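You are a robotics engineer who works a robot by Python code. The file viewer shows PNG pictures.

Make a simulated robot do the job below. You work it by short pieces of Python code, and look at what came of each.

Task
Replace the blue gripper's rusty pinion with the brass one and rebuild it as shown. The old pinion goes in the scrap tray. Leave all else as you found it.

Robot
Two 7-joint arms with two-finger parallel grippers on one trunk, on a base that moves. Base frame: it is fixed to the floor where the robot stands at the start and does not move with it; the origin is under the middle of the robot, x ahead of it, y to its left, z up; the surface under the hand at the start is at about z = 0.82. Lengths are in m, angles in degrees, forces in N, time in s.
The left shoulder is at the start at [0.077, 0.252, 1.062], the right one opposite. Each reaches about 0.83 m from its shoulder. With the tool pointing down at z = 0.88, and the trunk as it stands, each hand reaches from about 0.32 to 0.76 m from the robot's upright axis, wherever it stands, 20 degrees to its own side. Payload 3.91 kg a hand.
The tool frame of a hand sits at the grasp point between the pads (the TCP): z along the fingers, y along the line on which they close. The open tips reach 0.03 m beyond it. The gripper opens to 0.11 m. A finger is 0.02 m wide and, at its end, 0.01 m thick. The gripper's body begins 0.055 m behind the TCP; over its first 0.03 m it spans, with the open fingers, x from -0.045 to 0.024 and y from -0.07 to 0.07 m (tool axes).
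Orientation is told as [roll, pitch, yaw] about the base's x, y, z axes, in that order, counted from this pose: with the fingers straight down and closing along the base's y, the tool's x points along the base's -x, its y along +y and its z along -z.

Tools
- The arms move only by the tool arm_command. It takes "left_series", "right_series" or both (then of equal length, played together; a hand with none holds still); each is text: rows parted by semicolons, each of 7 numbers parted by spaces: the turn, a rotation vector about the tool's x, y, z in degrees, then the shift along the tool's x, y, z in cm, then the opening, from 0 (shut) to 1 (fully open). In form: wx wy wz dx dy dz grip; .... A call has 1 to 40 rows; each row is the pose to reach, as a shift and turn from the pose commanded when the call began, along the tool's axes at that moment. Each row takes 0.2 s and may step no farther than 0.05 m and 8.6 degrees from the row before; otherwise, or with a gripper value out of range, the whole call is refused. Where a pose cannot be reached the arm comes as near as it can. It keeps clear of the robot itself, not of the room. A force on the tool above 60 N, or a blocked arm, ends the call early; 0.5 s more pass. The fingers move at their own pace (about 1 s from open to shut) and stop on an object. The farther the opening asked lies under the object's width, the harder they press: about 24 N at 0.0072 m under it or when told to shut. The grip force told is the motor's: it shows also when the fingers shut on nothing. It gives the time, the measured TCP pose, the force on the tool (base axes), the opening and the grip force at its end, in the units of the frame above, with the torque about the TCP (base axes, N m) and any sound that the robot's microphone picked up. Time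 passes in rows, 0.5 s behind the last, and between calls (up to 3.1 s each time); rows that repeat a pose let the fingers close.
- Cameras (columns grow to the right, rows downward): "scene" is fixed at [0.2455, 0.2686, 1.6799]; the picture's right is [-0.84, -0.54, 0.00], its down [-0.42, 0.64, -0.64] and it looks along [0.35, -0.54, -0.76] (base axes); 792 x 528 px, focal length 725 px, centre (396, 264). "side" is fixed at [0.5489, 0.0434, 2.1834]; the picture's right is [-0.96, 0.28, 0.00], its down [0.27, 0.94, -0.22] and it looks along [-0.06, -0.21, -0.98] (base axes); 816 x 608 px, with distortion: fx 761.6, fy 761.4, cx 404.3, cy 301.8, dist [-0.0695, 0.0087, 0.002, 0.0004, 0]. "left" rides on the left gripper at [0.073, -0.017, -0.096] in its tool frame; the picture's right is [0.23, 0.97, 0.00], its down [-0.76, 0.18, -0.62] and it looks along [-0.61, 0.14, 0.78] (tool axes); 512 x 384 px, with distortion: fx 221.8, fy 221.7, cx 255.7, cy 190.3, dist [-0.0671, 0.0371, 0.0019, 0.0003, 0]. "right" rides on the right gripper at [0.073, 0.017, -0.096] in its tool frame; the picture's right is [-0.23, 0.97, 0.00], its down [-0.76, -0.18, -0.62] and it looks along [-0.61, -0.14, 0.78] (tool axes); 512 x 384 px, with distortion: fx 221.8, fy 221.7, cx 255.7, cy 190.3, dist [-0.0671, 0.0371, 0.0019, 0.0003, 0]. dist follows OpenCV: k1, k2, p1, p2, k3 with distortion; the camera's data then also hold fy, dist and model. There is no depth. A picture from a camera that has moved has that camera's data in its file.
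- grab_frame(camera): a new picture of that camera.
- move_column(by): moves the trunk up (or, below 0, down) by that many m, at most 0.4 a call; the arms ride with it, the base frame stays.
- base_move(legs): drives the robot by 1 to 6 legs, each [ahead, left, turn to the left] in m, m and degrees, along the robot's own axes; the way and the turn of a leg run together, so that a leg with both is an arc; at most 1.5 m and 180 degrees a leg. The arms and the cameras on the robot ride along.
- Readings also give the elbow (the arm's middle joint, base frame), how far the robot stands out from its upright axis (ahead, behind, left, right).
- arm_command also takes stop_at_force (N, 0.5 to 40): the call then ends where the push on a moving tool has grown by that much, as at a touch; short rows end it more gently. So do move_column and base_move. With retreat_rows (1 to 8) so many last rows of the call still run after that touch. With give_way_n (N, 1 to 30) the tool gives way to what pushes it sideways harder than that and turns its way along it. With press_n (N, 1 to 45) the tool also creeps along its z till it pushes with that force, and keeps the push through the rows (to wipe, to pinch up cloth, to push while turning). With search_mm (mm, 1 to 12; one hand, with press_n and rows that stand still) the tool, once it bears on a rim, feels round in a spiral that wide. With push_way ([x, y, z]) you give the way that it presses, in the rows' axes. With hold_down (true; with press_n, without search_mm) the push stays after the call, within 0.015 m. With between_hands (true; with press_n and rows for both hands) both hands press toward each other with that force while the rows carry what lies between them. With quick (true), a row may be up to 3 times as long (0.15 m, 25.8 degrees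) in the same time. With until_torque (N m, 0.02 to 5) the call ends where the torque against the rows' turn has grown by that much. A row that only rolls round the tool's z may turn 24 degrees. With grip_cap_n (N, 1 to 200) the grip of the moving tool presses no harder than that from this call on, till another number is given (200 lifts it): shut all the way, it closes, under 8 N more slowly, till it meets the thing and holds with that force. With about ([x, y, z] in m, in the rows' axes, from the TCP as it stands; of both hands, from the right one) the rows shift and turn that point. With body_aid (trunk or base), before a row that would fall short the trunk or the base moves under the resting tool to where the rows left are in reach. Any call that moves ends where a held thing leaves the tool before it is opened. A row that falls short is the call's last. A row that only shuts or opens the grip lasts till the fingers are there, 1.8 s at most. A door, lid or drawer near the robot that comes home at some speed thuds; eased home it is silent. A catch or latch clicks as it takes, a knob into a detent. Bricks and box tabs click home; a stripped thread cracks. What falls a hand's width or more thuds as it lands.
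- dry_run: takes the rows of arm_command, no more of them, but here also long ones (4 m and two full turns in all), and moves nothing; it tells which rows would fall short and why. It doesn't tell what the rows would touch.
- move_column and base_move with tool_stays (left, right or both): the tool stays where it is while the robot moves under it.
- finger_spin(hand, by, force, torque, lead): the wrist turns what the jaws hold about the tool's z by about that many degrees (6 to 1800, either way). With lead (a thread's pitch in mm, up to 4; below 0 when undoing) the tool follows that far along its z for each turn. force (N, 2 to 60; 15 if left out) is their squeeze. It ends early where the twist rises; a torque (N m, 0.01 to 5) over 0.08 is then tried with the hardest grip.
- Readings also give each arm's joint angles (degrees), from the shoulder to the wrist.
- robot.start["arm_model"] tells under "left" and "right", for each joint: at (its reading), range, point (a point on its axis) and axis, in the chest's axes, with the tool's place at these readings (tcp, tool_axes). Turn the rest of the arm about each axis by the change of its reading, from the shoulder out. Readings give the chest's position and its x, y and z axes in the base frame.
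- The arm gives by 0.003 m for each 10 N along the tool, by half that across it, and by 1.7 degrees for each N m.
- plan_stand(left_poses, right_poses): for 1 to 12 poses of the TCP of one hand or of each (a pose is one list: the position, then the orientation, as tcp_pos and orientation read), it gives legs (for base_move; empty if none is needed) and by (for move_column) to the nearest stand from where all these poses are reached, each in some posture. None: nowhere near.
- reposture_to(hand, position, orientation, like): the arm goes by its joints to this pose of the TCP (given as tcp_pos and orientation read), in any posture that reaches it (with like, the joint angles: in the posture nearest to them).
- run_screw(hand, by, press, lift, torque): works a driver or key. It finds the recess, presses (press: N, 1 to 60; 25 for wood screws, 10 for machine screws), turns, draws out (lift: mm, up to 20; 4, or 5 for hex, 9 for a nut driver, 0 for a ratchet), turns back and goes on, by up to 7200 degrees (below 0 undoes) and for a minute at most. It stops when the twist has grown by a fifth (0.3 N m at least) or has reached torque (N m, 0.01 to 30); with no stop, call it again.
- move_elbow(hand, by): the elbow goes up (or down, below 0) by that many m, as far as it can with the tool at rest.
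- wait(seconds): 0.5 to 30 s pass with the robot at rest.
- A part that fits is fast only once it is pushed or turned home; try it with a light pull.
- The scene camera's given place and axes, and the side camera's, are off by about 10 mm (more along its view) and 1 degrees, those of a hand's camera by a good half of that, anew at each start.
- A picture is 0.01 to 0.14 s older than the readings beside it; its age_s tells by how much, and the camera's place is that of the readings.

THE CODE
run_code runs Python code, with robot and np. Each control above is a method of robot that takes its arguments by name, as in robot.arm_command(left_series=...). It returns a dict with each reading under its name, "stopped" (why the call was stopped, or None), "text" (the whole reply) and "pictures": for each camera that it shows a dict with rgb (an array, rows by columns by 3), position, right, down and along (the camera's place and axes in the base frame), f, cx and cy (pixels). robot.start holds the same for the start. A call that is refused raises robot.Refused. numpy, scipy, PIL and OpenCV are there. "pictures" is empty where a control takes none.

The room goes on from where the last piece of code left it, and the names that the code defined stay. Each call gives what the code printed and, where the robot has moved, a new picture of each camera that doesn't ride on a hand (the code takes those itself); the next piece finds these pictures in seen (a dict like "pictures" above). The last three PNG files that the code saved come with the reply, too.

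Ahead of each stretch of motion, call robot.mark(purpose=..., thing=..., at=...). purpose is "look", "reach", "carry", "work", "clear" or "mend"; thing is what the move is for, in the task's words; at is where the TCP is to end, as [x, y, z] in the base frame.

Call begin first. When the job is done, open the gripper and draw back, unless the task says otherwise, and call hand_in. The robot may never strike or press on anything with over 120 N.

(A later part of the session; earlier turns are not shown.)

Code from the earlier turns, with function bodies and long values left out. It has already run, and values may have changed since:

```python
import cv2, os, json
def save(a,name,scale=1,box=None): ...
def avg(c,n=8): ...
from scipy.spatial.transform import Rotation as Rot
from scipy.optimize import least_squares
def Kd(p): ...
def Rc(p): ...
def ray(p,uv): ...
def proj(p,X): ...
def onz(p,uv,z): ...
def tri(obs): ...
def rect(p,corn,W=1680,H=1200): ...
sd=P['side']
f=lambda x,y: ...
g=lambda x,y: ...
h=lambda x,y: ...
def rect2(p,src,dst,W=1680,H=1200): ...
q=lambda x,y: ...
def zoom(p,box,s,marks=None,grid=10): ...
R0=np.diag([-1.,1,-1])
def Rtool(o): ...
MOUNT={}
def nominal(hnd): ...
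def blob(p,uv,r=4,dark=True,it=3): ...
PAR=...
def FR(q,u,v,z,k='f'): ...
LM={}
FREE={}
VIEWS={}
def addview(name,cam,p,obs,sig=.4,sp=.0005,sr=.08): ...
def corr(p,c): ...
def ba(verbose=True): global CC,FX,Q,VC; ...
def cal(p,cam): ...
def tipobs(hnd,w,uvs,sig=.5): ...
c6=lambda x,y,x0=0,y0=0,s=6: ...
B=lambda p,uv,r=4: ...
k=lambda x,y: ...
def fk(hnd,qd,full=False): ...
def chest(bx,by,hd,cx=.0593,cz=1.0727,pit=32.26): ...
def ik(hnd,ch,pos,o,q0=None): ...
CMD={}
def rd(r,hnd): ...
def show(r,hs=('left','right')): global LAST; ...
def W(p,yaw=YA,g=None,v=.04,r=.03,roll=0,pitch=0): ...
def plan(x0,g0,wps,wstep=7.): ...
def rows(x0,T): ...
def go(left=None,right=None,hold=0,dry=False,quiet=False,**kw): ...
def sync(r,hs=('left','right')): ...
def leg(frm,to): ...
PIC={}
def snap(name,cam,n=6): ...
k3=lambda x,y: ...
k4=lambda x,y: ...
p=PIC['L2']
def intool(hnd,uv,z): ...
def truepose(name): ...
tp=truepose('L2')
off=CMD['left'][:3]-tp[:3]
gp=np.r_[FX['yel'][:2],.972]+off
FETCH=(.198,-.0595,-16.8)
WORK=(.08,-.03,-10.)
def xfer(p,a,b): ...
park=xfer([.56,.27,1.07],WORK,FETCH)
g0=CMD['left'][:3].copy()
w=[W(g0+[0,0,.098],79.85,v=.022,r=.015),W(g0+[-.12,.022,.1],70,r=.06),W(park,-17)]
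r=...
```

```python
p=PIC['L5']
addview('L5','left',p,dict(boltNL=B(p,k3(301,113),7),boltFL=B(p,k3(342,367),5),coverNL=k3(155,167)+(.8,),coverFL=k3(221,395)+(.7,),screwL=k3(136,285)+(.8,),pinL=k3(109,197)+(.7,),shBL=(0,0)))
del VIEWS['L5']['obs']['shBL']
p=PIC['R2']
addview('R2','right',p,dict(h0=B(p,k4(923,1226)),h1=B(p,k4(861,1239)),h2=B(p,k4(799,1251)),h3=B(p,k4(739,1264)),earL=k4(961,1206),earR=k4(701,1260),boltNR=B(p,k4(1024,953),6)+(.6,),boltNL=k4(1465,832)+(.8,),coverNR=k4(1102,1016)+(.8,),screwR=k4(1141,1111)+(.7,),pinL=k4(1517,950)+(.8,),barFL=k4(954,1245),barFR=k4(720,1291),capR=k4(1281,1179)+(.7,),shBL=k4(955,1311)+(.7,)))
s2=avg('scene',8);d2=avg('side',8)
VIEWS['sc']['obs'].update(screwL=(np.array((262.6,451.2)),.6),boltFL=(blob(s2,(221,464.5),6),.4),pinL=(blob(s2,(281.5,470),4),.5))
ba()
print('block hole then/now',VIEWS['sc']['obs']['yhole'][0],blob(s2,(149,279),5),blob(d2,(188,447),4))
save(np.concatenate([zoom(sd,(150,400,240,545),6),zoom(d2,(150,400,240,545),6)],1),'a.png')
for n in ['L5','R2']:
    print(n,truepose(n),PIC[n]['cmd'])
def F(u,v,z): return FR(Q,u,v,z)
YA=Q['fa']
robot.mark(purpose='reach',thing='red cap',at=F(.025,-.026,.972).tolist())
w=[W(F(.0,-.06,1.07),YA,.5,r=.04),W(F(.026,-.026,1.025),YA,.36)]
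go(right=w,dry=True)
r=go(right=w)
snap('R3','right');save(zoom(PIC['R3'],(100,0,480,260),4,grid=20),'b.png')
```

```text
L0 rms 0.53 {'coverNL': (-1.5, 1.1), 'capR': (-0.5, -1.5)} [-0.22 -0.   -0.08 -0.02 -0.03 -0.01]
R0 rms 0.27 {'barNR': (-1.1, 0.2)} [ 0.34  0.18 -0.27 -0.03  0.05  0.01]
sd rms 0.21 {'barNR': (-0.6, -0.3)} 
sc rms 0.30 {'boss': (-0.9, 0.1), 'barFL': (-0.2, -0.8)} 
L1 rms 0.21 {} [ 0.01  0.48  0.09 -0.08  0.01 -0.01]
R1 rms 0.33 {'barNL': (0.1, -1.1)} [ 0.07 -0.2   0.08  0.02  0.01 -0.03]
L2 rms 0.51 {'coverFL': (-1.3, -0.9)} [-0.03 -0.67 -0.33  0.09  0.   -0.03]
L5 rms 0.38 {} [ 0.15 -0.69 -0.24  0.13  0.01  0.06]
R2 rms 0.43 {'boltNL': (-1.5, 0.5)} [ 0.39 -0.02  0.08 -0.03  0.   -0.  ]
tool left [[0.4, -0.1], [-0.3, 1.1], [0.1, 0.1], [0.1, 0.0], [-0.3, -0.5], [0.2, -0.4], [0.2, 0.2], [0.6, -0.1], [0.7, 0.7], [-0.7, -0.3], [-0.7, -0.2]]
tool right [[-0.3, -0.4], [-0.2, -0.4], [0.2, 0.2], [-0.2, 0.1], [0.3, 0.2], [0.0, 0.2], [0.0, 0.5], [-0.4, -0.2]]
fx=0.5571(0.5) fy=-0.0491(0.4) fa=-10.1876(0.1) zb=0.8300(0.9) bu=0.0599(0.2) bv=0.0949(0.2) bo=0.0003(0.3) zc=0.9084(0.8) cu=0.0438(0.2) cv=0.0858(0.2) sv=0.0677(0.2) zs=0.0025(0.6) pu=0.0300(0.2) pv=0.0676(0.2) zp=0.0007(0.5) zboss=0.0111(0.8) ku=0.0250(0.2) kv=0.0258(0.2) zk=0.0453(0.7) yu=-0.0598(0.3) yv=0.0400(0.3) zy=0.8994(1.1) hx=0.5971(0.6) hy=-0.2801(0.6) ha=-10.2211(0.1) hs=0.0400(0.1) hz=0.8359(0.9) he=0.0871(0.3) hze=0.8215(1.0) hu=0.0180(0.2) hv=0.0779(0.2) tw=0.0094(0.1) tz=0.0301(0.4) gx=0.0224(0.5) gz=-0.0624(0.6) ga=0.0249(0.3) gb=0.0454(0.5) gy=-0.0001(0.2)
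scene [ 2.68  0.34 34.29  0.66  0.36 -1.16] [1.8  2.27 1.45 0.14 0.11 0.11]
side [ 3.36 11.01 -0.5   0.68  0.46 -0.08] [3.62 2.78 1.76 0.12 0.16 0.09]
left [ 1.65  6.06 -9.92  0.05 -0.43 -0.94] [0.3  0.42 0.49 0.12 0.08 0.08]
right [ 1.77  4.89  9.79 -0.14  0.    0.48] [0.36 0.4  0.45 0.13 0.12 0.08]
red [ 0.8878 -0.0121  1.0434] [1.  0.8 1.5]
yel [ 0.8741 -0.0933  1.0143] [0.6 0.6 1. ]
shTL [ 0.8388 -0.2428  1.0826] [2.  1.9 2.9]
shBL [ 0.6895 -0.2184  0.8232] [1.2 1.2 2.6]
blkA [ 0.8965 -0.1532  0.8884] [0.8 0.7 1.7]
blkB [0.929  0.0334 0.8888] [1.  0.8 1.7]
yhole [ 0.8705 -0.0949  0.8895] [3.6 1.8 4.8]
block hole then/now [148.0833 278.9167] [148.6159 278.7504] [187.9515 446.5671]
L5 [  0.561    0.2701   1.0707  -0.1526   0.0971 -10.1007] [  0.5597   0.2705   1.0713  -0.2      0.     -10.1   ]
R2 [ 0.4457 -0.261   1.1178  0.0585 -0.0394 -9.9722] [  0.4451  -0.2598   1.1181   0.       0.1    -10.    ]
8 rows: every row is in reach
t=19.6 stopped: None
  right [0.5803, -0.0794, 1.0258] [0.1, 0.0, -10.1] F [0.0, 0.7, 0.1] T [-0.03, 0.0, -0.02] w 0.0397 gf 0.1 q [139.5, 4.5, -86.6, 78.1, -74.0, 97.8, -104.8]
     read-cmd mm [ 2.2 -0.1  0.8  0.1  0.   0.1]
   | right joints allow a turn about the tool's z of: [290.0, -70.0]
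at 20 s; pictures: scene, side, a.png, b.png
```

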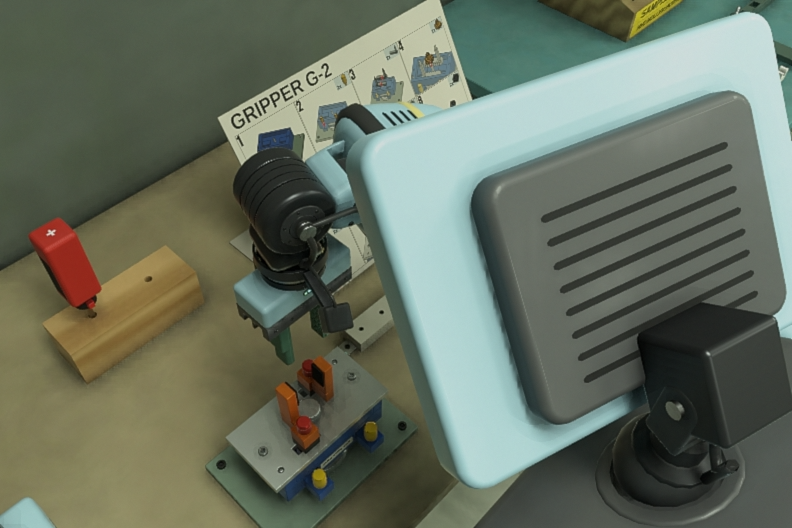

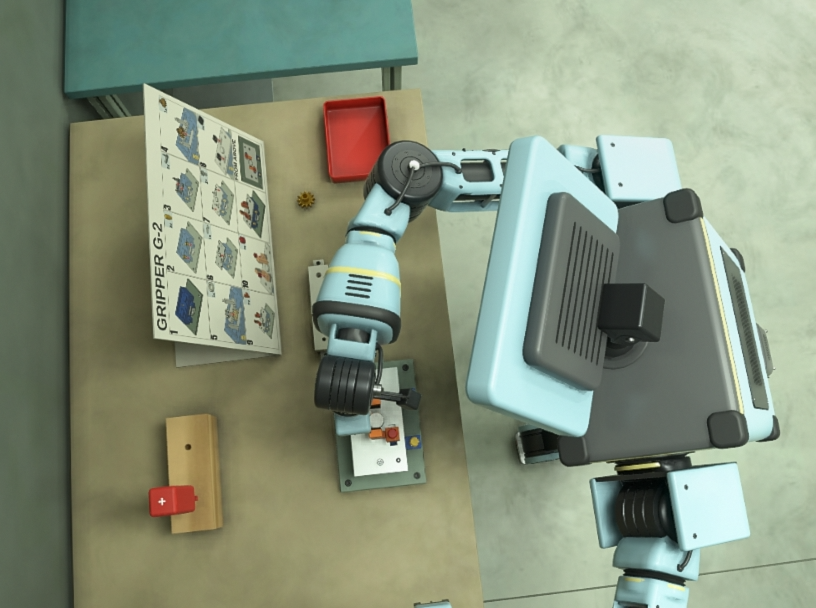

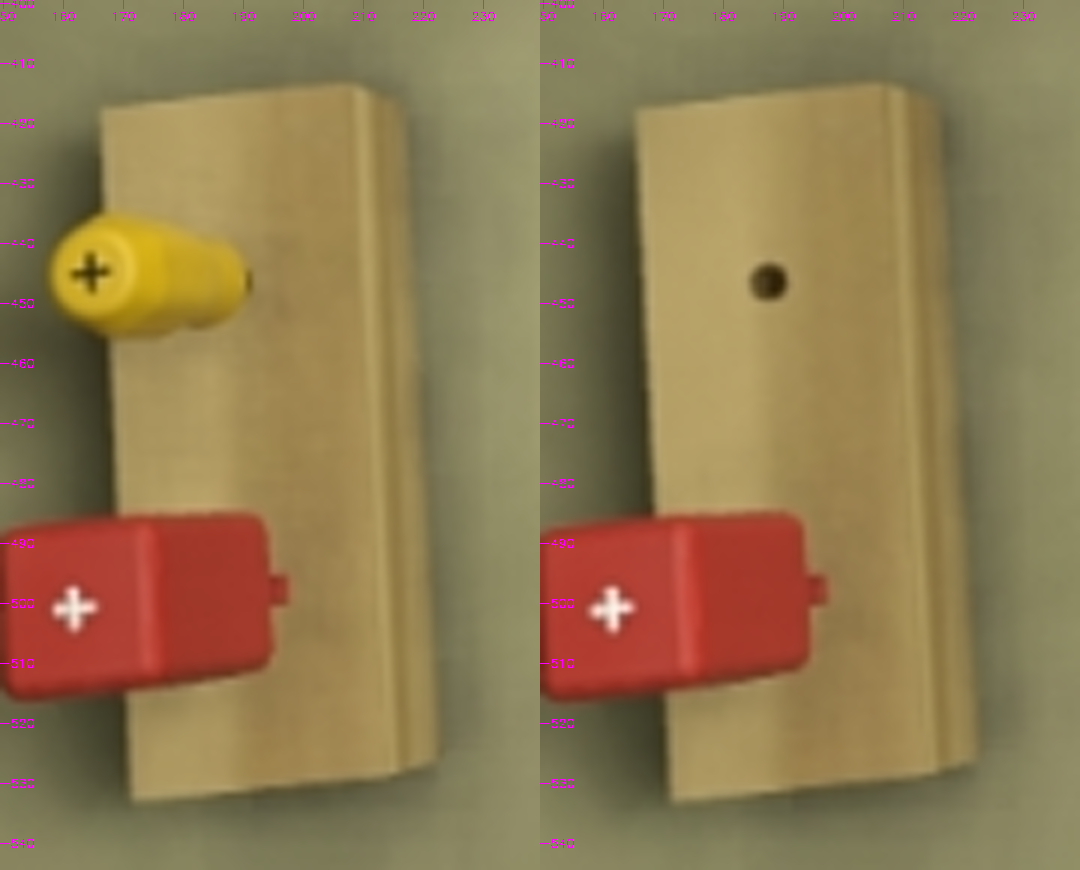

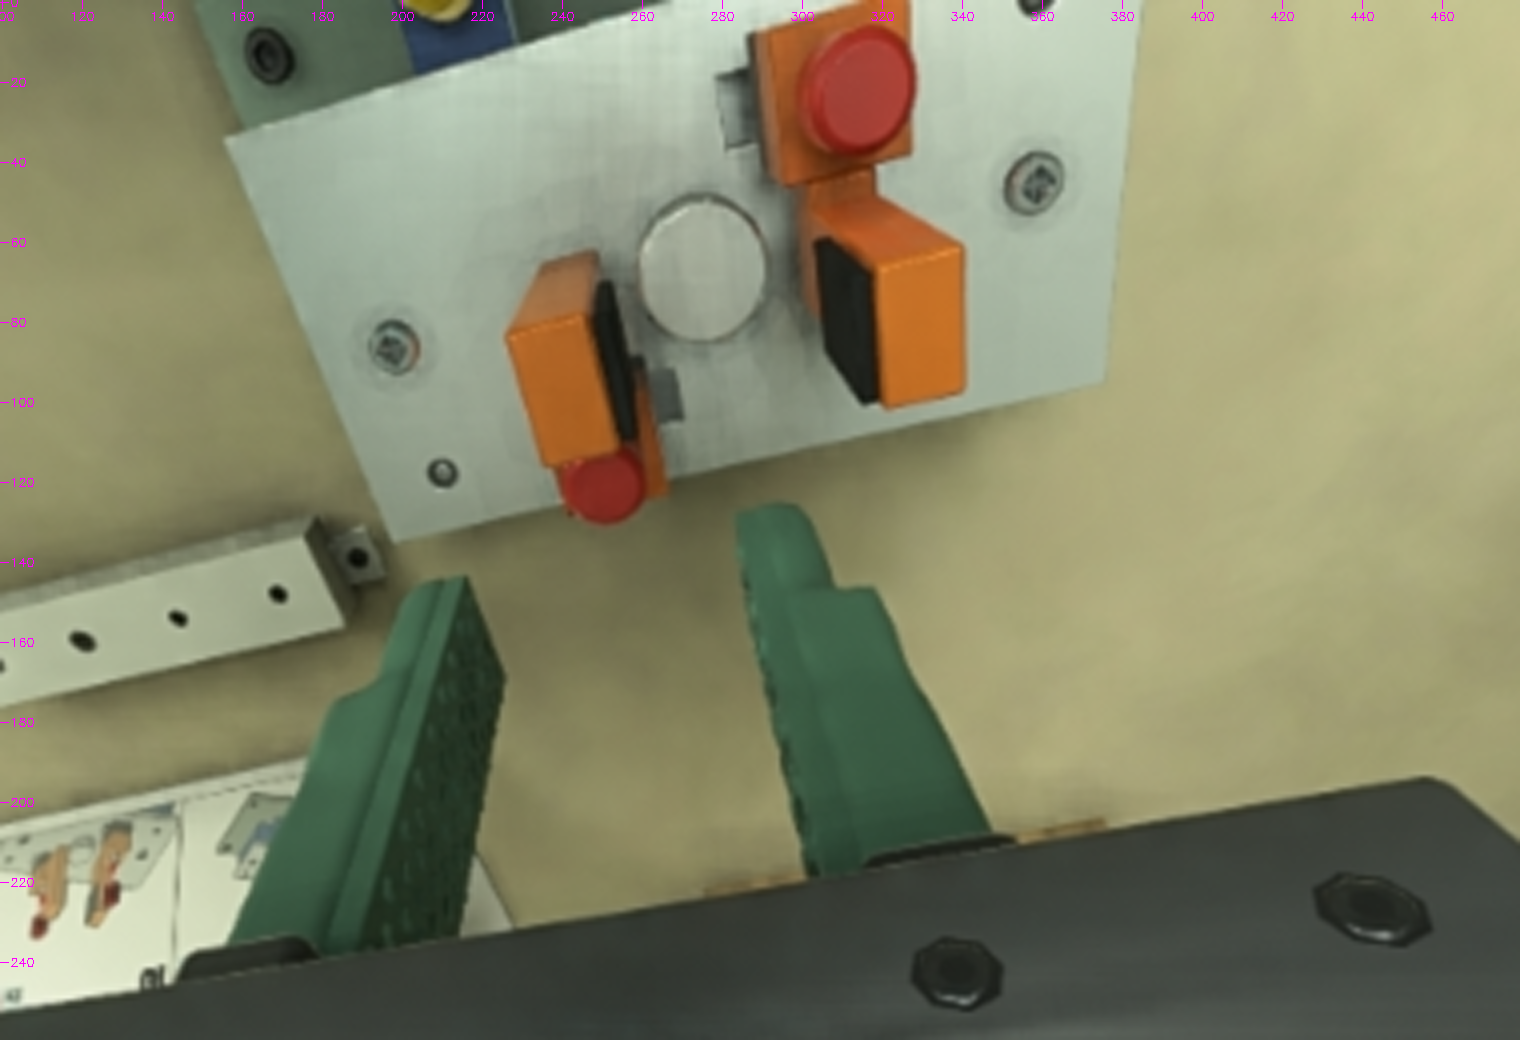

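```python
PAR.update(jz=(.075,.02),j1=(-.01,.01),j2=(.01,.01),jo=(.032,.01),ji=(.02,.01),bz=(.03,.02),bw=(.0115,.005))
for n,s in [('R',-1),('L',1)]:
    for a,ua in(('a','j1'),('b','j2')):   # a: cap side of the finger
        for b,vb in(('o','jo'),('i','ji')):
            LM['jaw'+n+a+b]=lambda q,s=s,ua=ua,vb=vb:FR(q,s*q[ua],s*q[vb],q['zc']+q['jz'])
    for a,sa in(('N',-1),('F',1)):
        for b,sb in(('R',-1),('L',1)):
            LM['blk'+n+a+b]=lambda q,s=s,sa=sa,sb=sb:FR(q,-s*q['ku']+sa*q['bw'],s*q['kv']+sb*q['bw'],q['zc']+q['bz'])
z4=lambda x,y:c6(x,y,100,0,4)
p=PIC['R3']
addview('R3','right',p,dict(boltNR=z4(269,56)+(.6,),coverNR=z4(226,137),coverFR=z4(393,543),coverFL=z4(1105,381),screwR=z4(394,346),screwL=z4(1034,182),pinR=z4(442,472),boss=z4(703,269),capL=z4(861,90),capR=z4(603,485)+(.6,),h0=B(p,z4(278,594)),h1=B(p,z4(178,618)),h2=B(p,z4(82,641),5),earL=z4(358,557),barFL=z4(344,627),barNL=z4(305,535),
 jawLao=z4(962,245),jawLbo=z4(965,389),jawLai=z4(875,264),jawLbi=z4(886,408),jawRbo=z4(507,335),jawRao=z4(545,467),jawRbi=z4(592,315),jawRai=z4(620,452),blkLFL=z4(912,152),blkLFR=z4(783,186),blkLNR=z4(758,33)))
tipobs('right',.0397,[z4(467,576),z4(506,677),z4(737,516),None])
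for l,uv in dict(jawLbo=f(273,472),jawLao=f(343,537),jawLai=f(392,497),jawLbi=f(324,435),jawRao=f(541,276),jawRbo=f(609,334),jawRbi=f(565,373),blkLNL=f(447,790),blkLNR=f(533,716),blkLFL=f(365,712)).items(): VIEWS['sc']['obs'][l]=(np.array(uv),.5)
k6=lambda x,y:c6(x,y,170,90)
for l,uv in dict(jawRbo=k6(1036,617),jawRao=k6(1029,684),jawRai=k6(1081,683),jawRbi=k6(1092,614)).items(): VIEWS['R0']['obs'][l]=(np.array(uv),.5)
ba()
print(truepose('R3'),PIC['R3']['cmd'],PIC['R3']['rd'])
```

```text
L0 rms 0.53 {'coverNL': (-1.6, 1.1), 'capR': (-0.5, -1.5)} [-0.31 -0.02 -0.05 -0.01 -0.02 -0.  ]
R0 rms 0.35 {'barNR': (-1.1, 0.1), 'jawRbo': (1.3, 0.2)} [ 0.42  0.07 -0.26 -0.01  0.03  0.01]
sd rms 0.22 {'barNR': (-0.6, -0.4)} 
sc rms 0.32 {'boss': (-0.9, 0.4), 'barFL': (-0.2, -0.8)} 
L1 rms 0.20 {} [-0.01  0.46  0.13 -0.08  0.   -0.01]
R1 rms 0.35 {'barNL': (0.1, -1.2)} [ 0.05 -0.21  0.16  0.02  0.   -0.02]
L2 rms 0.52 {'coverFL': (-1.3, -0.9)} [-0.12 -0.8  -0.33  0.12 -0.01 -0.04]
L5 rms 0.41 {} [ 0.15 -0.69 -0.21  0.14  0.01  0.06]
R2 rms 0.44 {} [ 0.37 -0.06  0.23 -0.01 -0.02  0.01]
R3 rms 0.46 {'boss': (0.0, 1.1), 'capL': (0.2, 1.0), 'jawRbi': (-1.1, -0.0), 'blkLNR': (1.5, -1.4)} [ 0.09  0.08 -0.5  -0.05  0.06 -0.03]
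tool left [[0.4, -0.0], [-0.3, 1.1], [0.1, 0.2], [0.2, 0.1], [-0.4, -0.8], [0.2, -0.6], [0.4, -0.0], [0.8, -0.2], [0.6, 0.9], [-0.7, -0.1], [-0.7, -0.1]]
tool right [[-0.3, -0.1], [-0.3, -0.3], [0.3, 0.5], [-0.1, 0.3], [0.4, 0.3], [0.1, 0.3], [0.0, 0.7], [-0.4, 0.1], [0.4, -0.6], [0.4, -0.4], [-1.7, -0.4]]
fx=0.5574(0.4) fy=-0.0494(0.3) fa=-10.1855(0.1) zb=0.8296(0.8) bu=0.0599(0.2) bv=0.0949(0.2) bo=0.0002(0.2) zc=0.9080(0.7) cu=0.0438(0.1) cv=0.0858(0.2) sv=0.0676(0.2) zs=0.0023(0.5) pu=0.0299(0.2) pv=0.0676(0.2) zp=0.0007(0.5) zboss=0.0106(0.8) ku=0.0249(0.1) kv=0.0257(0.1) zk=0.0455(0.6) yu=-0.0599(0.3) yv=0.0400(0.3) zy=0.8990(1.1) hx=0.5974(0.5) hy=-0.2803(0.4) ha=-10.2135(0.1) hs=0.0400(0.1) hz=0.8355(0.8) he=0.0871(0.2) hze=0.8210(0.9) hu=0.0180(0.2) hv=0.0780(0.2) tw=0.0094(0.1) tz=0.0301(0.4) gx=0.0225(0.5) gz=-0.0622(0.6) ga=0.0249(0.3) gb=0.0454(0.5) gy=-0.0001(0.2) jz=0.0778(0.5) j1=-0.0082(0.1) j2=0.0107(0.1) jo=0.0305(0.1) ji=0.0191(0.1) bz=0.0295(0.7) bw=0.0109(0.1)
scene [ 2.99 -1.42 34.45  0.55  0.33 -1.15] [1.36 1.73 1.37 0.11 0.09 0.1 ]
side [ 2.29 10.87 -0.1   0.67  0.49 -0.09] [3.41 2.66 1.71 0.11 0.15 0.09]
left [ 1.67  5.87 -9.77  0.01 -0.44 -0.96] [0.29 0.39 0.48 0.1  0.08 0.07]
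right [ 1.74  4.56  9.85 -0.21  0.01  0.46] [0.24 0.35 0.44 0.09 0.08 0.07]
red [ 0.888  -0.0123  1.0435] [0.9 0.7 1.4]
yel [ 0.8743 -0.0935  1.0143] [0.5 0.6 1. ]
shTL [ 0.8391 -0.2431  1.0824] [2.  1.9 2.8]
shBL [ 0.6898 -0.2186  0.8228] [1.2 1.1 2.5]
blkA [ 0.8967 -0.1533  0.8882] [0.8 0.6 1.6]
blkB [0.9292 0.0333 0.8887] [1.  0.8 1.6]
yhole [ 0.8708 -0.095   0.8892] [3.7 1.8 4.7]
[ 0.5803 -0.079   1.0238  0.0576 -0.0804 -9.976 ] [  0.5781  -0.0793   1.025    0.       0.     -10.1876] [  0.5803  -0.0794   1.0258   0.1      0.     -10.1   ]
at 20 s; pictures: none, as the robot has not moved
```

```python
OFF={'right':truepose('R3')[:3]-PIC['R3']['cmd'][:3],'left':np.zeros(3)}
YR=YA-0.2
def T(u,v,z,hnd='right'): return F(u,v,z)-OFF[hnd]
def fuv(p):
    d=Rot.from_euler('z',-Q['fa'],degrees=True).apply([p[0]-Q['fx'],p[1]-Q['fy'],0]);return np.array([d[0],d[1],p[2]])
REC={}
gp=T(.0252,-.0257,.9705)
r=go(right=[W(gp+[0,0,.035],YR,.32,v=.025,r=.008),W(gp,YR,.28,v=.015)])
snap('capR_pre','right')
r=go(right=[W(gp,YR,0)],hold=2)
REC['capR']=CMD['right'].copy();snap('capR_grip','right')
save(np.concatenate([zoom(PIC[n],(170,40,370,230),4,grid=20) for n in('capR_pre','capR_grip')],1),'a.png')
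robot.mark(purpose='work',thing='red cap',at=F(.025,-.026,.995).tolist())
r=go(right=[W(gp+[0,0,.024],YR,v=.004)],stop_at_force=30)
snap('capR_up','right');save(zoom(PIC['capR_up'],(170,40,370,230),5,grid=20),'b.png')
save(zoom(avg('scene',4),(250,300,400,500),5,grid=0),'c.png')
```

```text
t=21.2 stopped: None
  right [0.5759, -0.081, 0.9713] [0.1, -0.2, -10.3] F [0.3, -0.5, -0.1] T [0.01, 0.03, 0.0] w 0.0303 gf 0.1 q [134.9, 6.0, -89.3, 83.3, -77.8, 93.3, -101.9]
     read-cmd mm [ 0.4 -1.6 -0.4  0.1 -0.2  0.1]
   | right joints allow a turn about the tool's z of: [300.0, -70.0]
t=22.4 stopped: None
  right [0.5759, -0.0809, 0.9714] [0.1, -0.1, -10.3] F [0.2, -0.9, 0.0] T [0.0, -0.02, -0.03] w 0.0215 gf 23.9 q [134.9, 6.0, -89.3, 83.3, -77.8, 93.3, -101.9]
     read-cmd mm [ 0.4 -1.5 -0.3  0.1 -0.1  0.1]
   | left_mean force: [0.07, -0.11, -0.58]
   | right_mean force: [-0.05, 0.41, 0.07]
   | right joints allow a turn about the tool's z of: [300.0, -70.0]
t=24.5 stopped: None
  right [0.575, -0.0799, 0.9954] [0.0, -0.1, -10.3] F [0.5, -0.3, -0.5] T [0.02, -0.04, 0.01] w 0.0151 gf 23.7 q [136.8, 5.7, -87.7, 81.8, -76.2, 95.6, -102.5]
     read-cmd mm [-0.5 -0.5 -0.3  0.  -0.1  0.1]
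   | right joints allow a turn about the tool's z of: [290.0, -70.0]
   | heard: pop
at 25 s; pictures: scene, side, a.png, b.png, c.png
```

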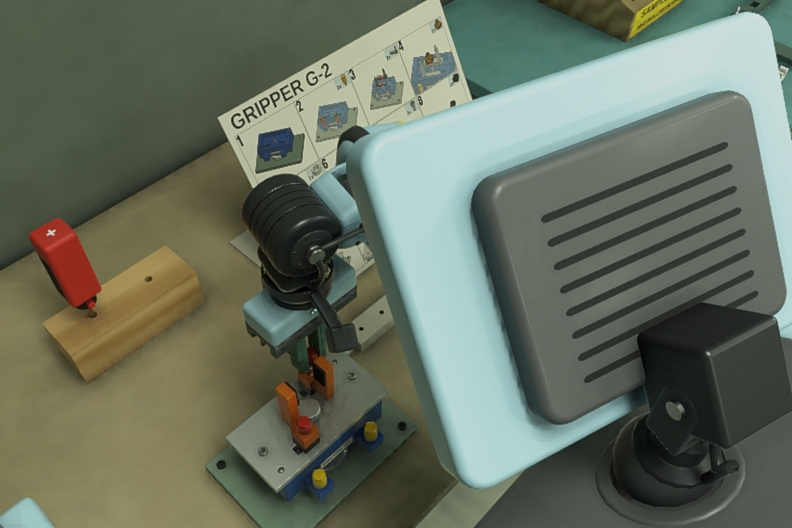

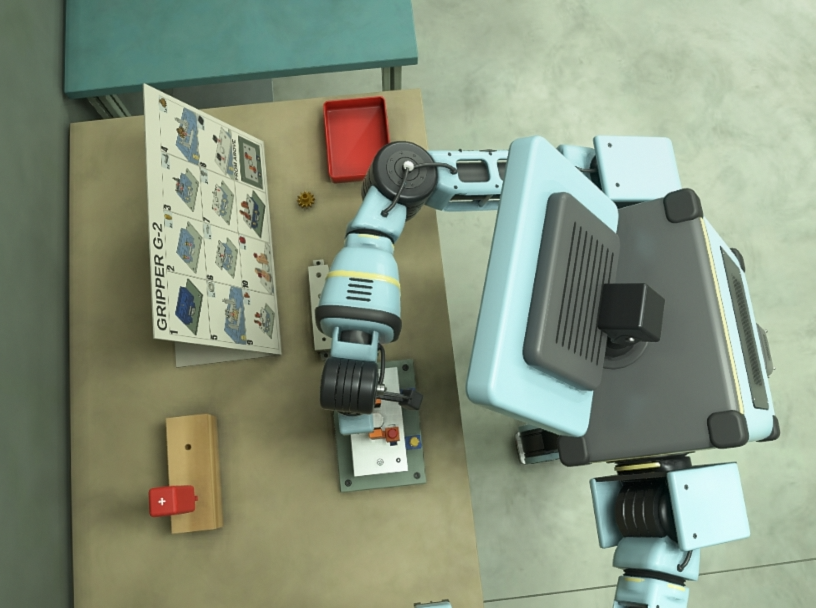

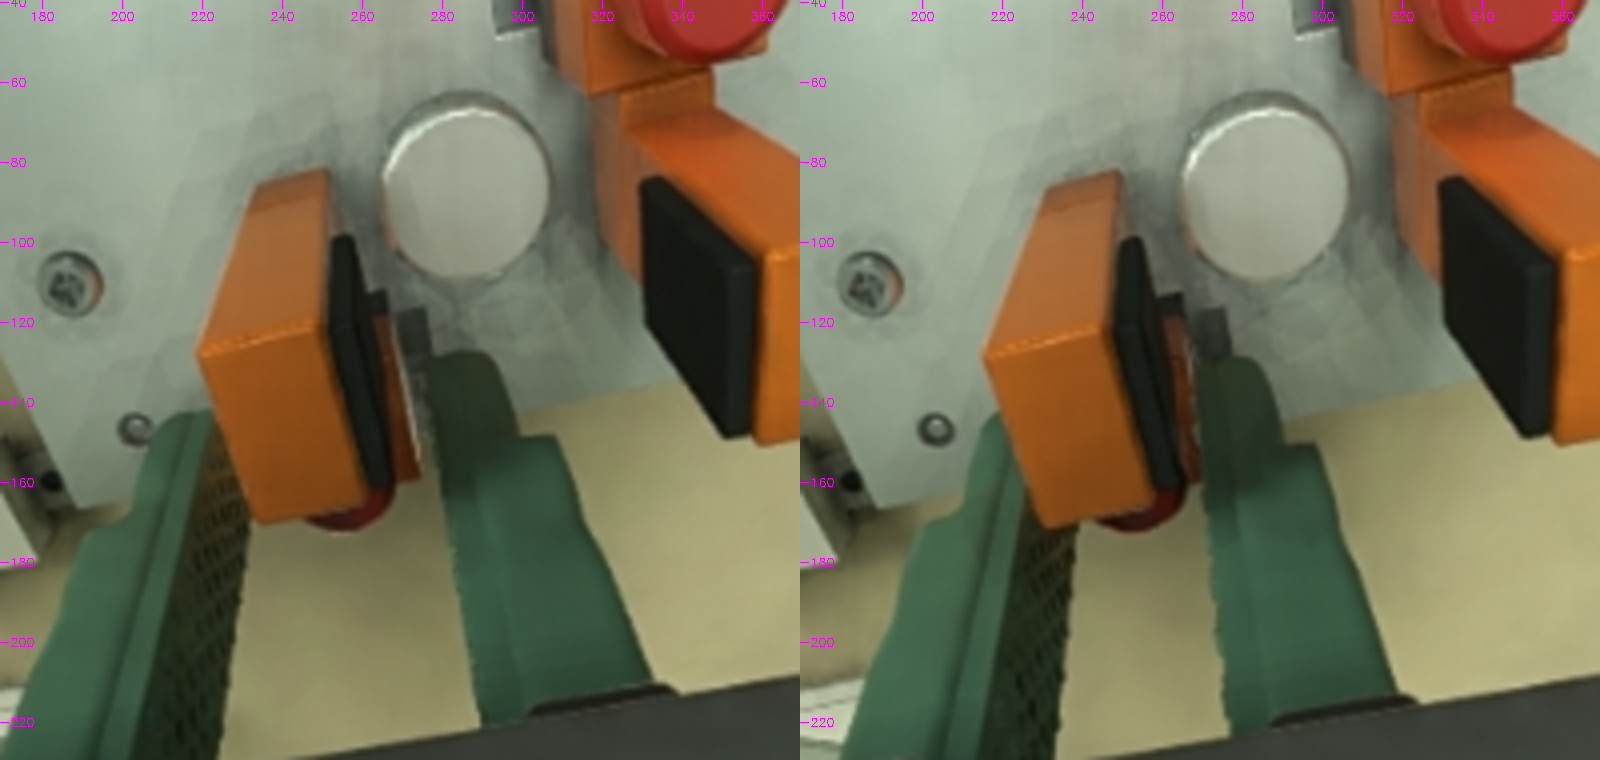

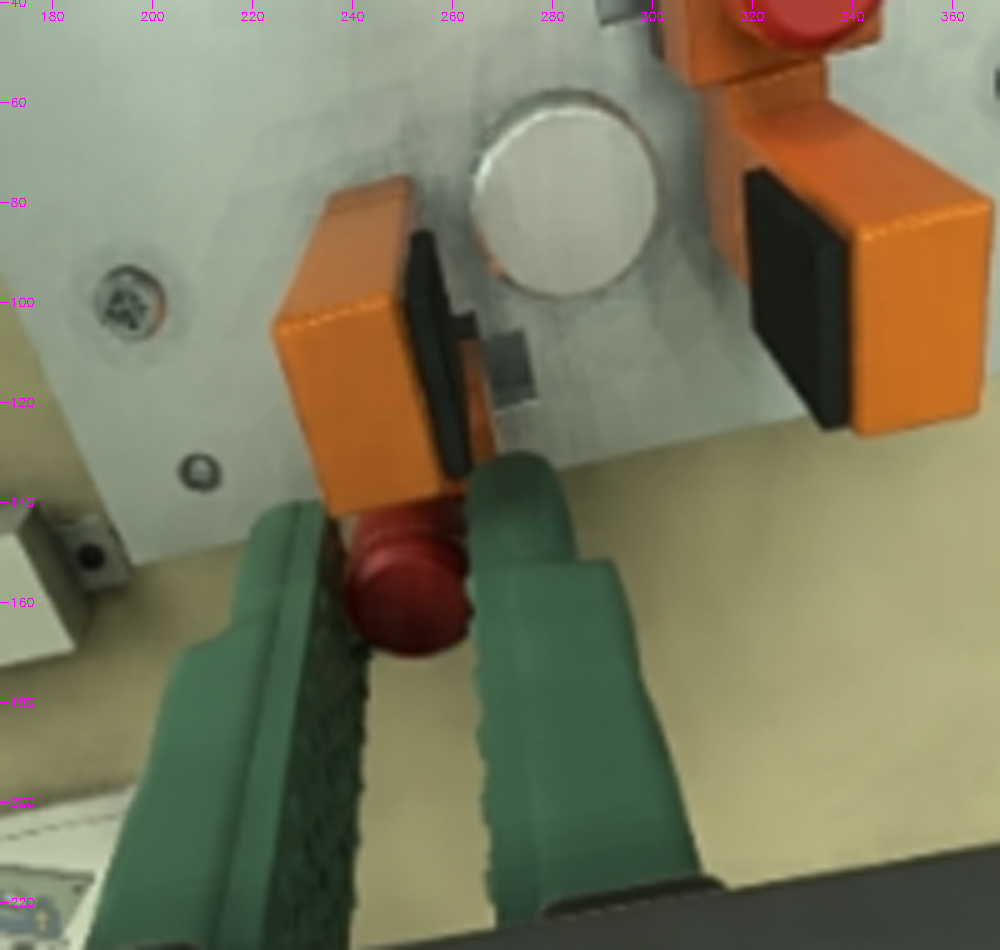

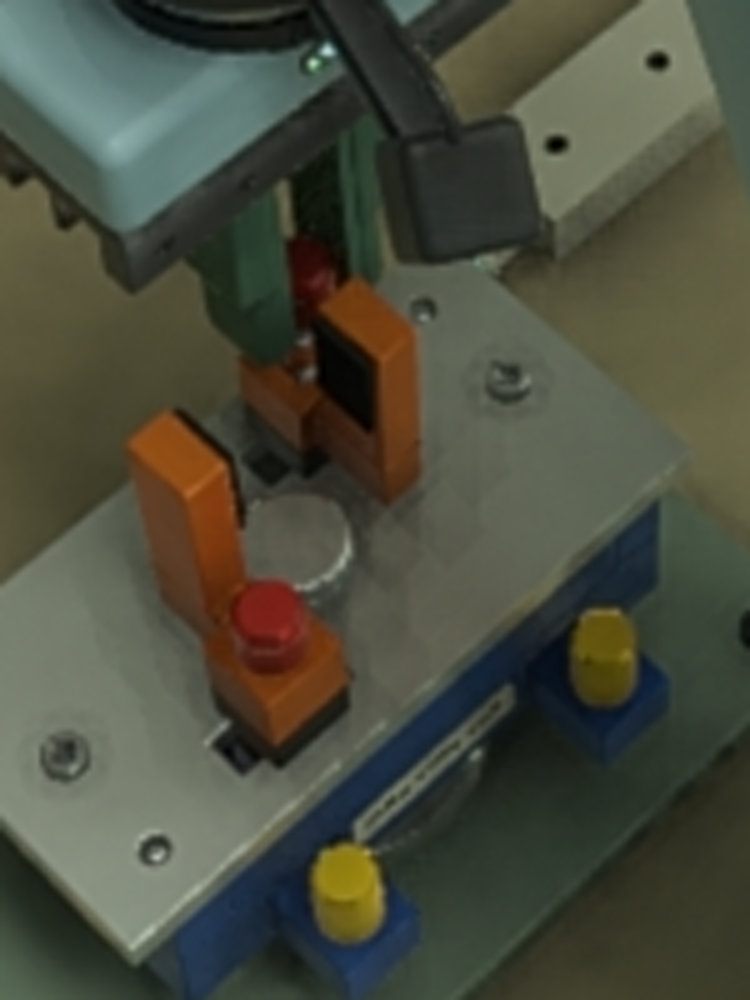

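```python
from scipy.ndimage import map_coordinates, gaussian_filter
def toolpose(p,hnd):
    m=MOUNT[hnd];Rt=Rc(p)@Rc(m).T;return p['position']-Rt@m['position'],Rt
def seg(a,b,n=20,nrm=None):
    a=np.array(a);b=np.array(b);t=np.linspace(.06,.94,n)[:,None]
    return dict(X=a+(b-a)*t,T=np.tile((b-a)/np.linalg.norm(b-a),(n,1)),N=None if nrm is None else np.tile(nrm,(n,1)))
def circ(c,r,n=16,out=False):
    a=np.linspace(0,2*np.pi,n,endpoint=False);N=np.c_[np.cos(a),np.sin(a),0*a]
    return dict(X=np.array(c)+r*N,T=np.c_[-np.sin(a),np.cos(a),0*a],N=N if out else None)
def rectc(fr,u0,u1,v0,v1,z,n=20,sil=True):
    c=[fr(u0,v0,z),fr(u1,v0,z),fr(u1,v1,z),fr(u0,v1,z)];m=np.mean(c,0);o=[]
    for i in range(4):
        a,b=c[i],c[(i+1)%4];N=(a+b)/2-m;o.append(seg(a,b,n,N/np.linalg.norm(N) if sil else None))
    return o
Hb=lambda u,v,z:FR(Q,u,v,z,'h')
def m_cover(): return rectc(F,-Q['cu'],Q['cu'],-Q['cv'],Q['cv'],Q['zc'],30)+[circ(F(0,0,Q['zc']+Q['zboss']),RB,24,True)]+[circ(F(-s*Q['pu'],s*Q['pv'],Q['zc']),.0032,10) for s in(1,-1)]
def m_bar(): return rectc(Hb,-Q['hu'],Q['hu'],-Q['hv'],Q['hv'],Q['hz'],14)+[circ(Hb(0,(1.5-i)*.04,Q['hz']),[.0031,.0031,.0042,.0042][i],8) for i in range(4)]
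def m_plate(): return rectc(F,-.072,.072,-.107,.107,.828,16)+[circ(LM['bolt'+n](Q),.005,8) for n in('NR','NL','FR','FL')]
RB=.0133
def fbox(u0,u1,v0,v1,z0,z1): return (F(0,0,0),Rot.from_euler('z',Q['fa'],degrees=True).as_matrix(),np.array([u0,v0,z0]),np.array([u1,v1,z1]))
def occl(o,X,boxes):
    m=np.zeros(len(X),bool)
    for c,R,lo,hi in boxes:
        oo=R.T@(o-c);d=(X-o)@R
        t1=(lo-oo)/(d+1e-12);t2=(hi-oo)/(d+1e-12);tn=np.minimum(t1,t2).max(1);tf=np.maximum(t1,t2).min(1)
        m|=(tn<tf)&(tn<.97)&(tf>0)
    return m
def jawboxes(which='RL'):
    o=[]
    for n,s in(('R',-1),('L',1)):
        if n in which:
            o+=[fbox(-.012,.012,*sorted([s*.015,s*.033]),.915,.988),fbox(*sorted([-s*.012,-s*.038]),*sorted([s*.013,s*.039]),.909,.955)]
    return o
def edgefit(p,hnd,curves,boxes=(),extra=(),sp=.0015,sr=.12,draw=None,c0=None):
    t,Rt=toolpose(p,hnd);w=p['w']/2
    bx=list(boxes)+[(t,Rt,np.array([-.012,w-.002,-.06]),np.array([.012,w+.02,.032])),(t,Rt,np.array([-.012,-w-.02,-.06]),np.array([.012,-w+.002,.032])),(t,Rt,np.array([-.05,-.075,-.09]),np.array([.025,.075,-.053]))]+[(t,Rt,np.array(a),np.array(b)) for a,b in extra]
    pc=cal(p,hnd);o=pc['position']
    X=np.vstack([c['X'] for c in curves]);Tn=np.vstack([c['T'] for c in curves])
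    ok=np.concatenate([np.ones(len(c['X']),bool) if c['N'] is None else ((o-c['X'])*c['N']).sum(1)<0.002 for c in curves])
    ok&=~occl(o,X,bx)&(((X-o)@pc['along'])>.03)
    uv=proj(pc,X);ok&=(uv[:,0]>6)&(uv[:,0]<505)&(uv[:,1]>6)&(uv[:,1]<260)&(np.abs(((X-o)@Rc(pc))[:,:2]/((X-o)@pc['along'])[:,None]).max(1)<1.4)
    X=X[ok];Tn=Tn[ok];im=p['rgbf'];c=np.zeros(6) if c0 is None else np.array(c0);sg=np.r_[[sp]*3,[sr]*3]
    for Rr in(4,3,2,1.5):
        pp=corr(p,CC[hnd]+c);uv=proj(pp,X);tg=proj(pp,X+Tn*1e-4)-uv;tg/=np.linalg.norm(tg,axis=1)[:,None];nr=np.c_[-tg[:,1],tg[:,0]]
        s=np.arange(-Rr,Rr+.01,.1);pts=uv[:,None]+nr[:,None]*s[None,:,None]
        def smp(q): return np.stack([map_coordinates(im[...,k_],[q[...,1],q[...,0]],order=3,mode='nearest') for k_ in range(3)],-1)
        gm=np.linalg.norm(smp(pts+nr[:,None]*.7)-smp(pts-nr[:,None]*.7),axis=-1)
        i=(gm*np.exp(-.5*(s/Rr)**2*.6)).argmax(1);
        for _ in range(4):
            ar=np.arange(len(i));ip=np.clip(i+1,0,len(s)-1);im_=np.clip(i-1,0,len(s)-1);i=np.where(gm[ar,ip]>gm[ar,i],ip,np.where(gm[ar,im_]>gm[ar,i],im_,i))
        st=gm[np.arange(len(i)),i];good=(st>10)&(i>0)&(i<len(s)-1);tgt=uv+nr*s[i][:,None]
        fn=lambda x:np.r_[x,(((proj(corr(p,CC[hnd]+x*sg),X[good])-tgt[good])*nr[good]).sum(1))/.7]
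        rr=least_squares(fn,c/sg,loss='cauchy',f_scale=1.2);c=rr.x*sg
    t,Rt=toolpose(corr(p,c),hnd);pose=np.r_[t,Rot.from_matrix(Rt@R0.T).as_euler('xyz',degrees=True)]
    sdv=np.sqrt(np.diag(np.linalg.inv(rr.jac.T@rr.jac)))*sg
    p['true']=pose;p['cal']=corr(p,CC[hnd]+c)
    print('fit n=%d med %.2f px sd %s  uvz'%(good.sum(),np.median(np.abs(rr.fun[6:]))*.7,np.round(sdv[:3]*1e3,1)),fuv(t),'ang',np.round(pose[3:],2),' true-cmd',np.round((t-p['cmd'][:3])*1e3,1),' rd-cmd',np.round((p['rd'][:3]-p['cmd'][:3])*1e3,1))
    p['marks']=proj(p['cal'],X[good])
    return pose
def dots(p,box,s,uvs,col=(0,255,255),grid=20,a=None):
    if a is None: a=zoom(p,box,s,grid=grid)
    for m in uvs: cv2.circle(a,(int(round((m[0]-box[0]+.5)*s-.5)),int(round((m[1]-box[1]+.5)*s-.5))),1,col,-1)
    return a
for n in['R3','capR_pre','capR_grip','capR_up']:
    edgefit(PIC[n],'right',m_cover()+m_bar(),jawboxes())
save(dots(PIC['capR_up'],(60,0,480,200),3,PIC['capR_up']['marks']),'a.png')
def axis_z(hnd,uv,x=0):
    m=corr(MOUNT[hnd],CC[hnd]);v=ray(m,uv);return m['position']+v*(x-m['position'][0])/v[0]
print('cap top in tool',axis_z('right',c6(410,605,170,40,5)))
print('before',Rtool(PIC['capR_pre']['true'][3:]).T@(LM['capR'](Q)-PIC['capR_pre']['true'][:3]))
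```

```text
fit n=172 med 0.10 px sd [0.3 0.4 0.2]  uvz [ 0.0278 -0.0248  1.0239] ang [ 0.03 -0.01 -9.96]  true-cmd [ 2.3  0.7 -1.1]  rd-cmd [ 2.2 -0.1  0.8]
fit n=132 med 0.13 px sd [0.3 0.3 0.1]  uvz [ 0.0243 -0.0269  0.9703] ang [ -0.04  -0.15 -10.35]  true-cmd [ 1.1 -0.7 -1.4]  rd-cmd [ 0.4 -1.6 -0.4]
fit n=137 med 0.11 px sd [0.3 0.3 0.1]  uvz [ 0.0242 -0.0267  0.9703] ang [ -0.05  -0.13 -10.34]  true-cmd [ 1.1 -0.6 -1.3]  rd-cmd [ 0.4 -1.5 -0.3]
fit n=156 med 0.10 px sd [0.3 0.3 0.2]  uvz [ 0.024  -0.0274  0.9947] ang [ -0.08  -0.01 -10.33]  true-cmd [ 0.7 -1.2 -1. ]  rd-cmd [-0.5 -0.5 -0.3]
cap top in tool [ 0.     -0.0005  0.0172]
before [-0.0006  0.0012  0.0168]
at 25 s; pictures: a.png
```

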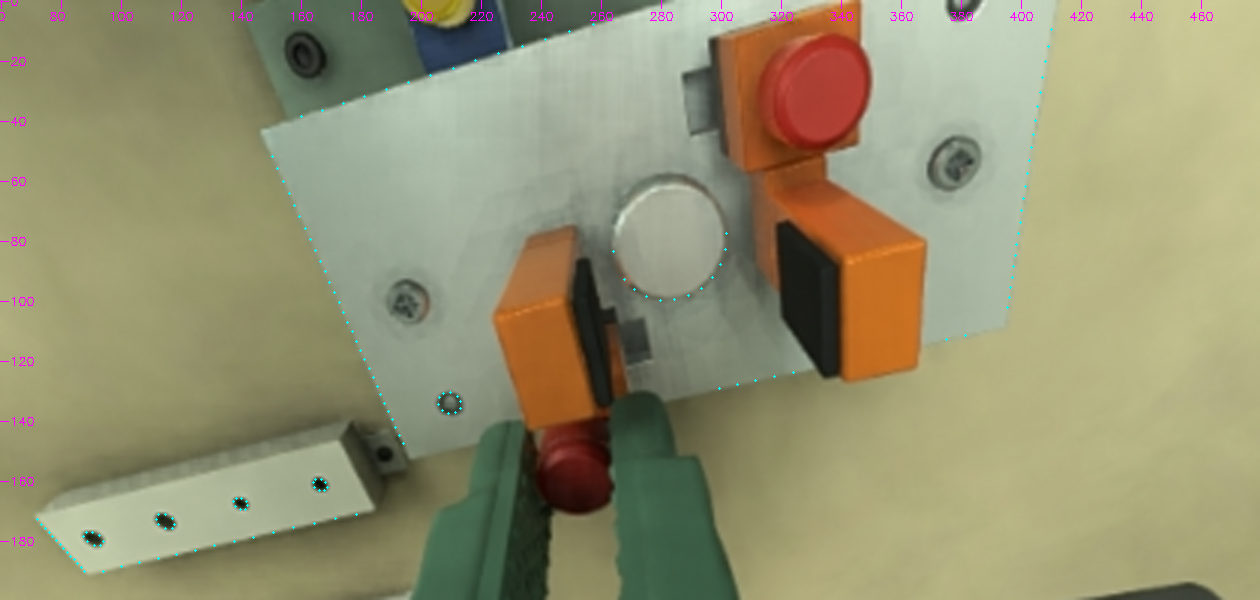

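```python
s3=avg('scene',8)
def boxpts(u0,u1,v0,v1,zs): return [F(u,v,z) for u in(u0,u1) for v in(v0,v1) for z in zs]
ims=[]
for z in (.9375,.941):
    pts=np.vstack([c['X'] for c in rectc(F,-.036,-.014,.0257-.011,.0257+.011,z,8)])
    a=dots(PIC['capR_up'],(285,0,365,75),7,proj(PIC['capR_up']['cal'],pts))
    b=dots(s3,(280,405,330,455),10.5,proj(cal(s3,'scene'),pts),grid=0)
    c=dots(PIC['R2'],(440,55,512,130),7,proj(corr(PIC['R2'],CC['right']+VC['R2']),pts))
    ims.append(np.concatenate([a,b[:525],c],1))
save(np.concatenate(ims,0),'a.png')
```

```text
at 25 s; pictures: a.png
```

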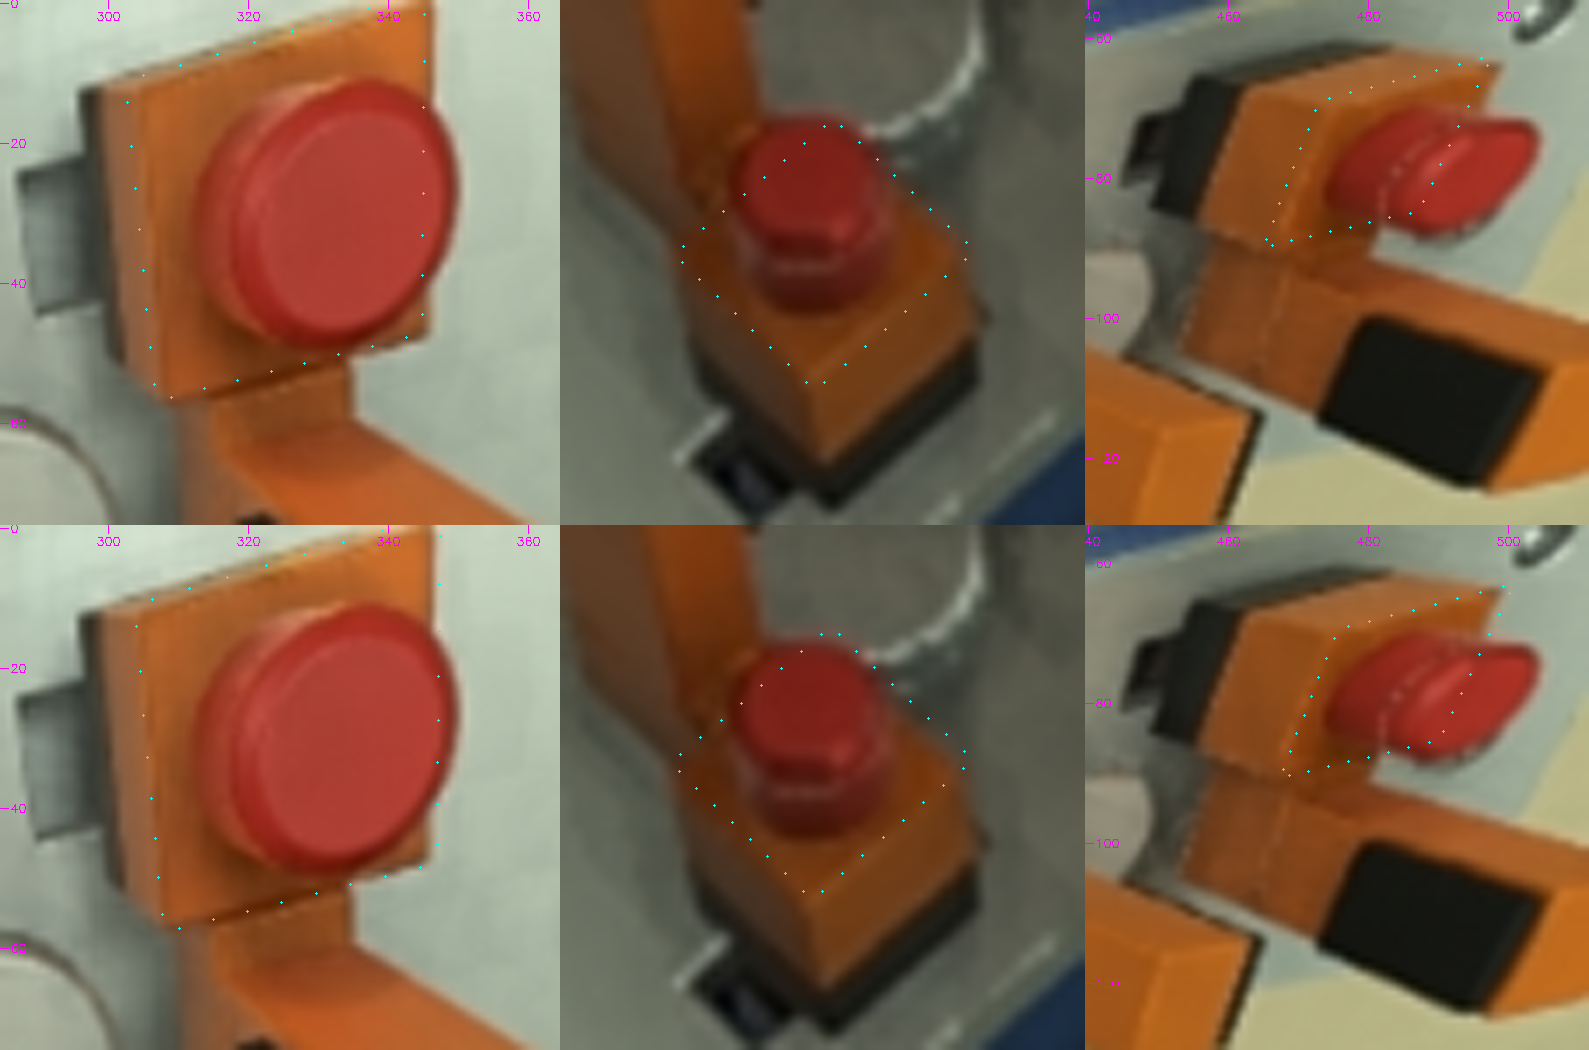

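```python
OFF['right']=np.array([.0009,-.0007,-.0012])
PARK={}
robot.mark(purpose='carry',thing='red cap',at=F(-.085,-.205,.853).tolist())
r=go(right=[W(T(.026,-.04,1.012),YR,r=.015),W(T(.0,-.14,1.0),YR,r=.05),W(T(-.085,-.205,.92),YR,r=.04),W(T(-.085,-.205,.862),YR,v=.025)])
snap('capR_tab','right');save(zoom(PIC['capR_tab'],(100,0,512,240),2),'a.png')
r=go(right=[W(T(-.085,-.205,.846),YR,v=.002)],stop_at_force=3)
print(fuv(rd(r,'right')))
```

```text
t=27.0 stopped: None
  right [0.4384, -0.2378, 0.8632] [0.0, -0.1, -10.3] F [0.5, 0.7, 0.0] T [-0.02, 0.0, 0.0] w 0.0151 gf 24.1 q [125.6, 41.0, -96.2, 129.0, -90.4, 85.3, -91.7]
     read-cmd mm [ 1.8 -2.4  0.   0.  -0.1  0.1]
   | right joints allow a turn about the tool's z of: [260.0, -80.0]
t=29.5 stopped: stopped in row 10 (right hand): the force on the tool changed by as much as was asked; the commanded pose now lies on the row's line, as far along as the tool got
  right [0.4373, -0.2361, 0.8499] [0.0, -0.1, -10.3] F [0.3, 0.2, 0.4] T [0.01, 0.01, 0.0] w 0.0151 gf 23.8 q [123.9, 40.7, -97.1, 128.9, -92.7, 84.5, -91.3]
     read-cmd mm [0. 0. 0. 0. 0. 0.]
   | right joints allow a turn about the tool's z of: [260.0, -80.0]
   | stopped in row 10 (right hand): the force on the tool changed by as much as was asked; the commanded pose now lies on the row's line, as far along as the tool got
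[-0.0852 -0.205   0.8499]
at 30 s; pictures: scene, side, a.png
```

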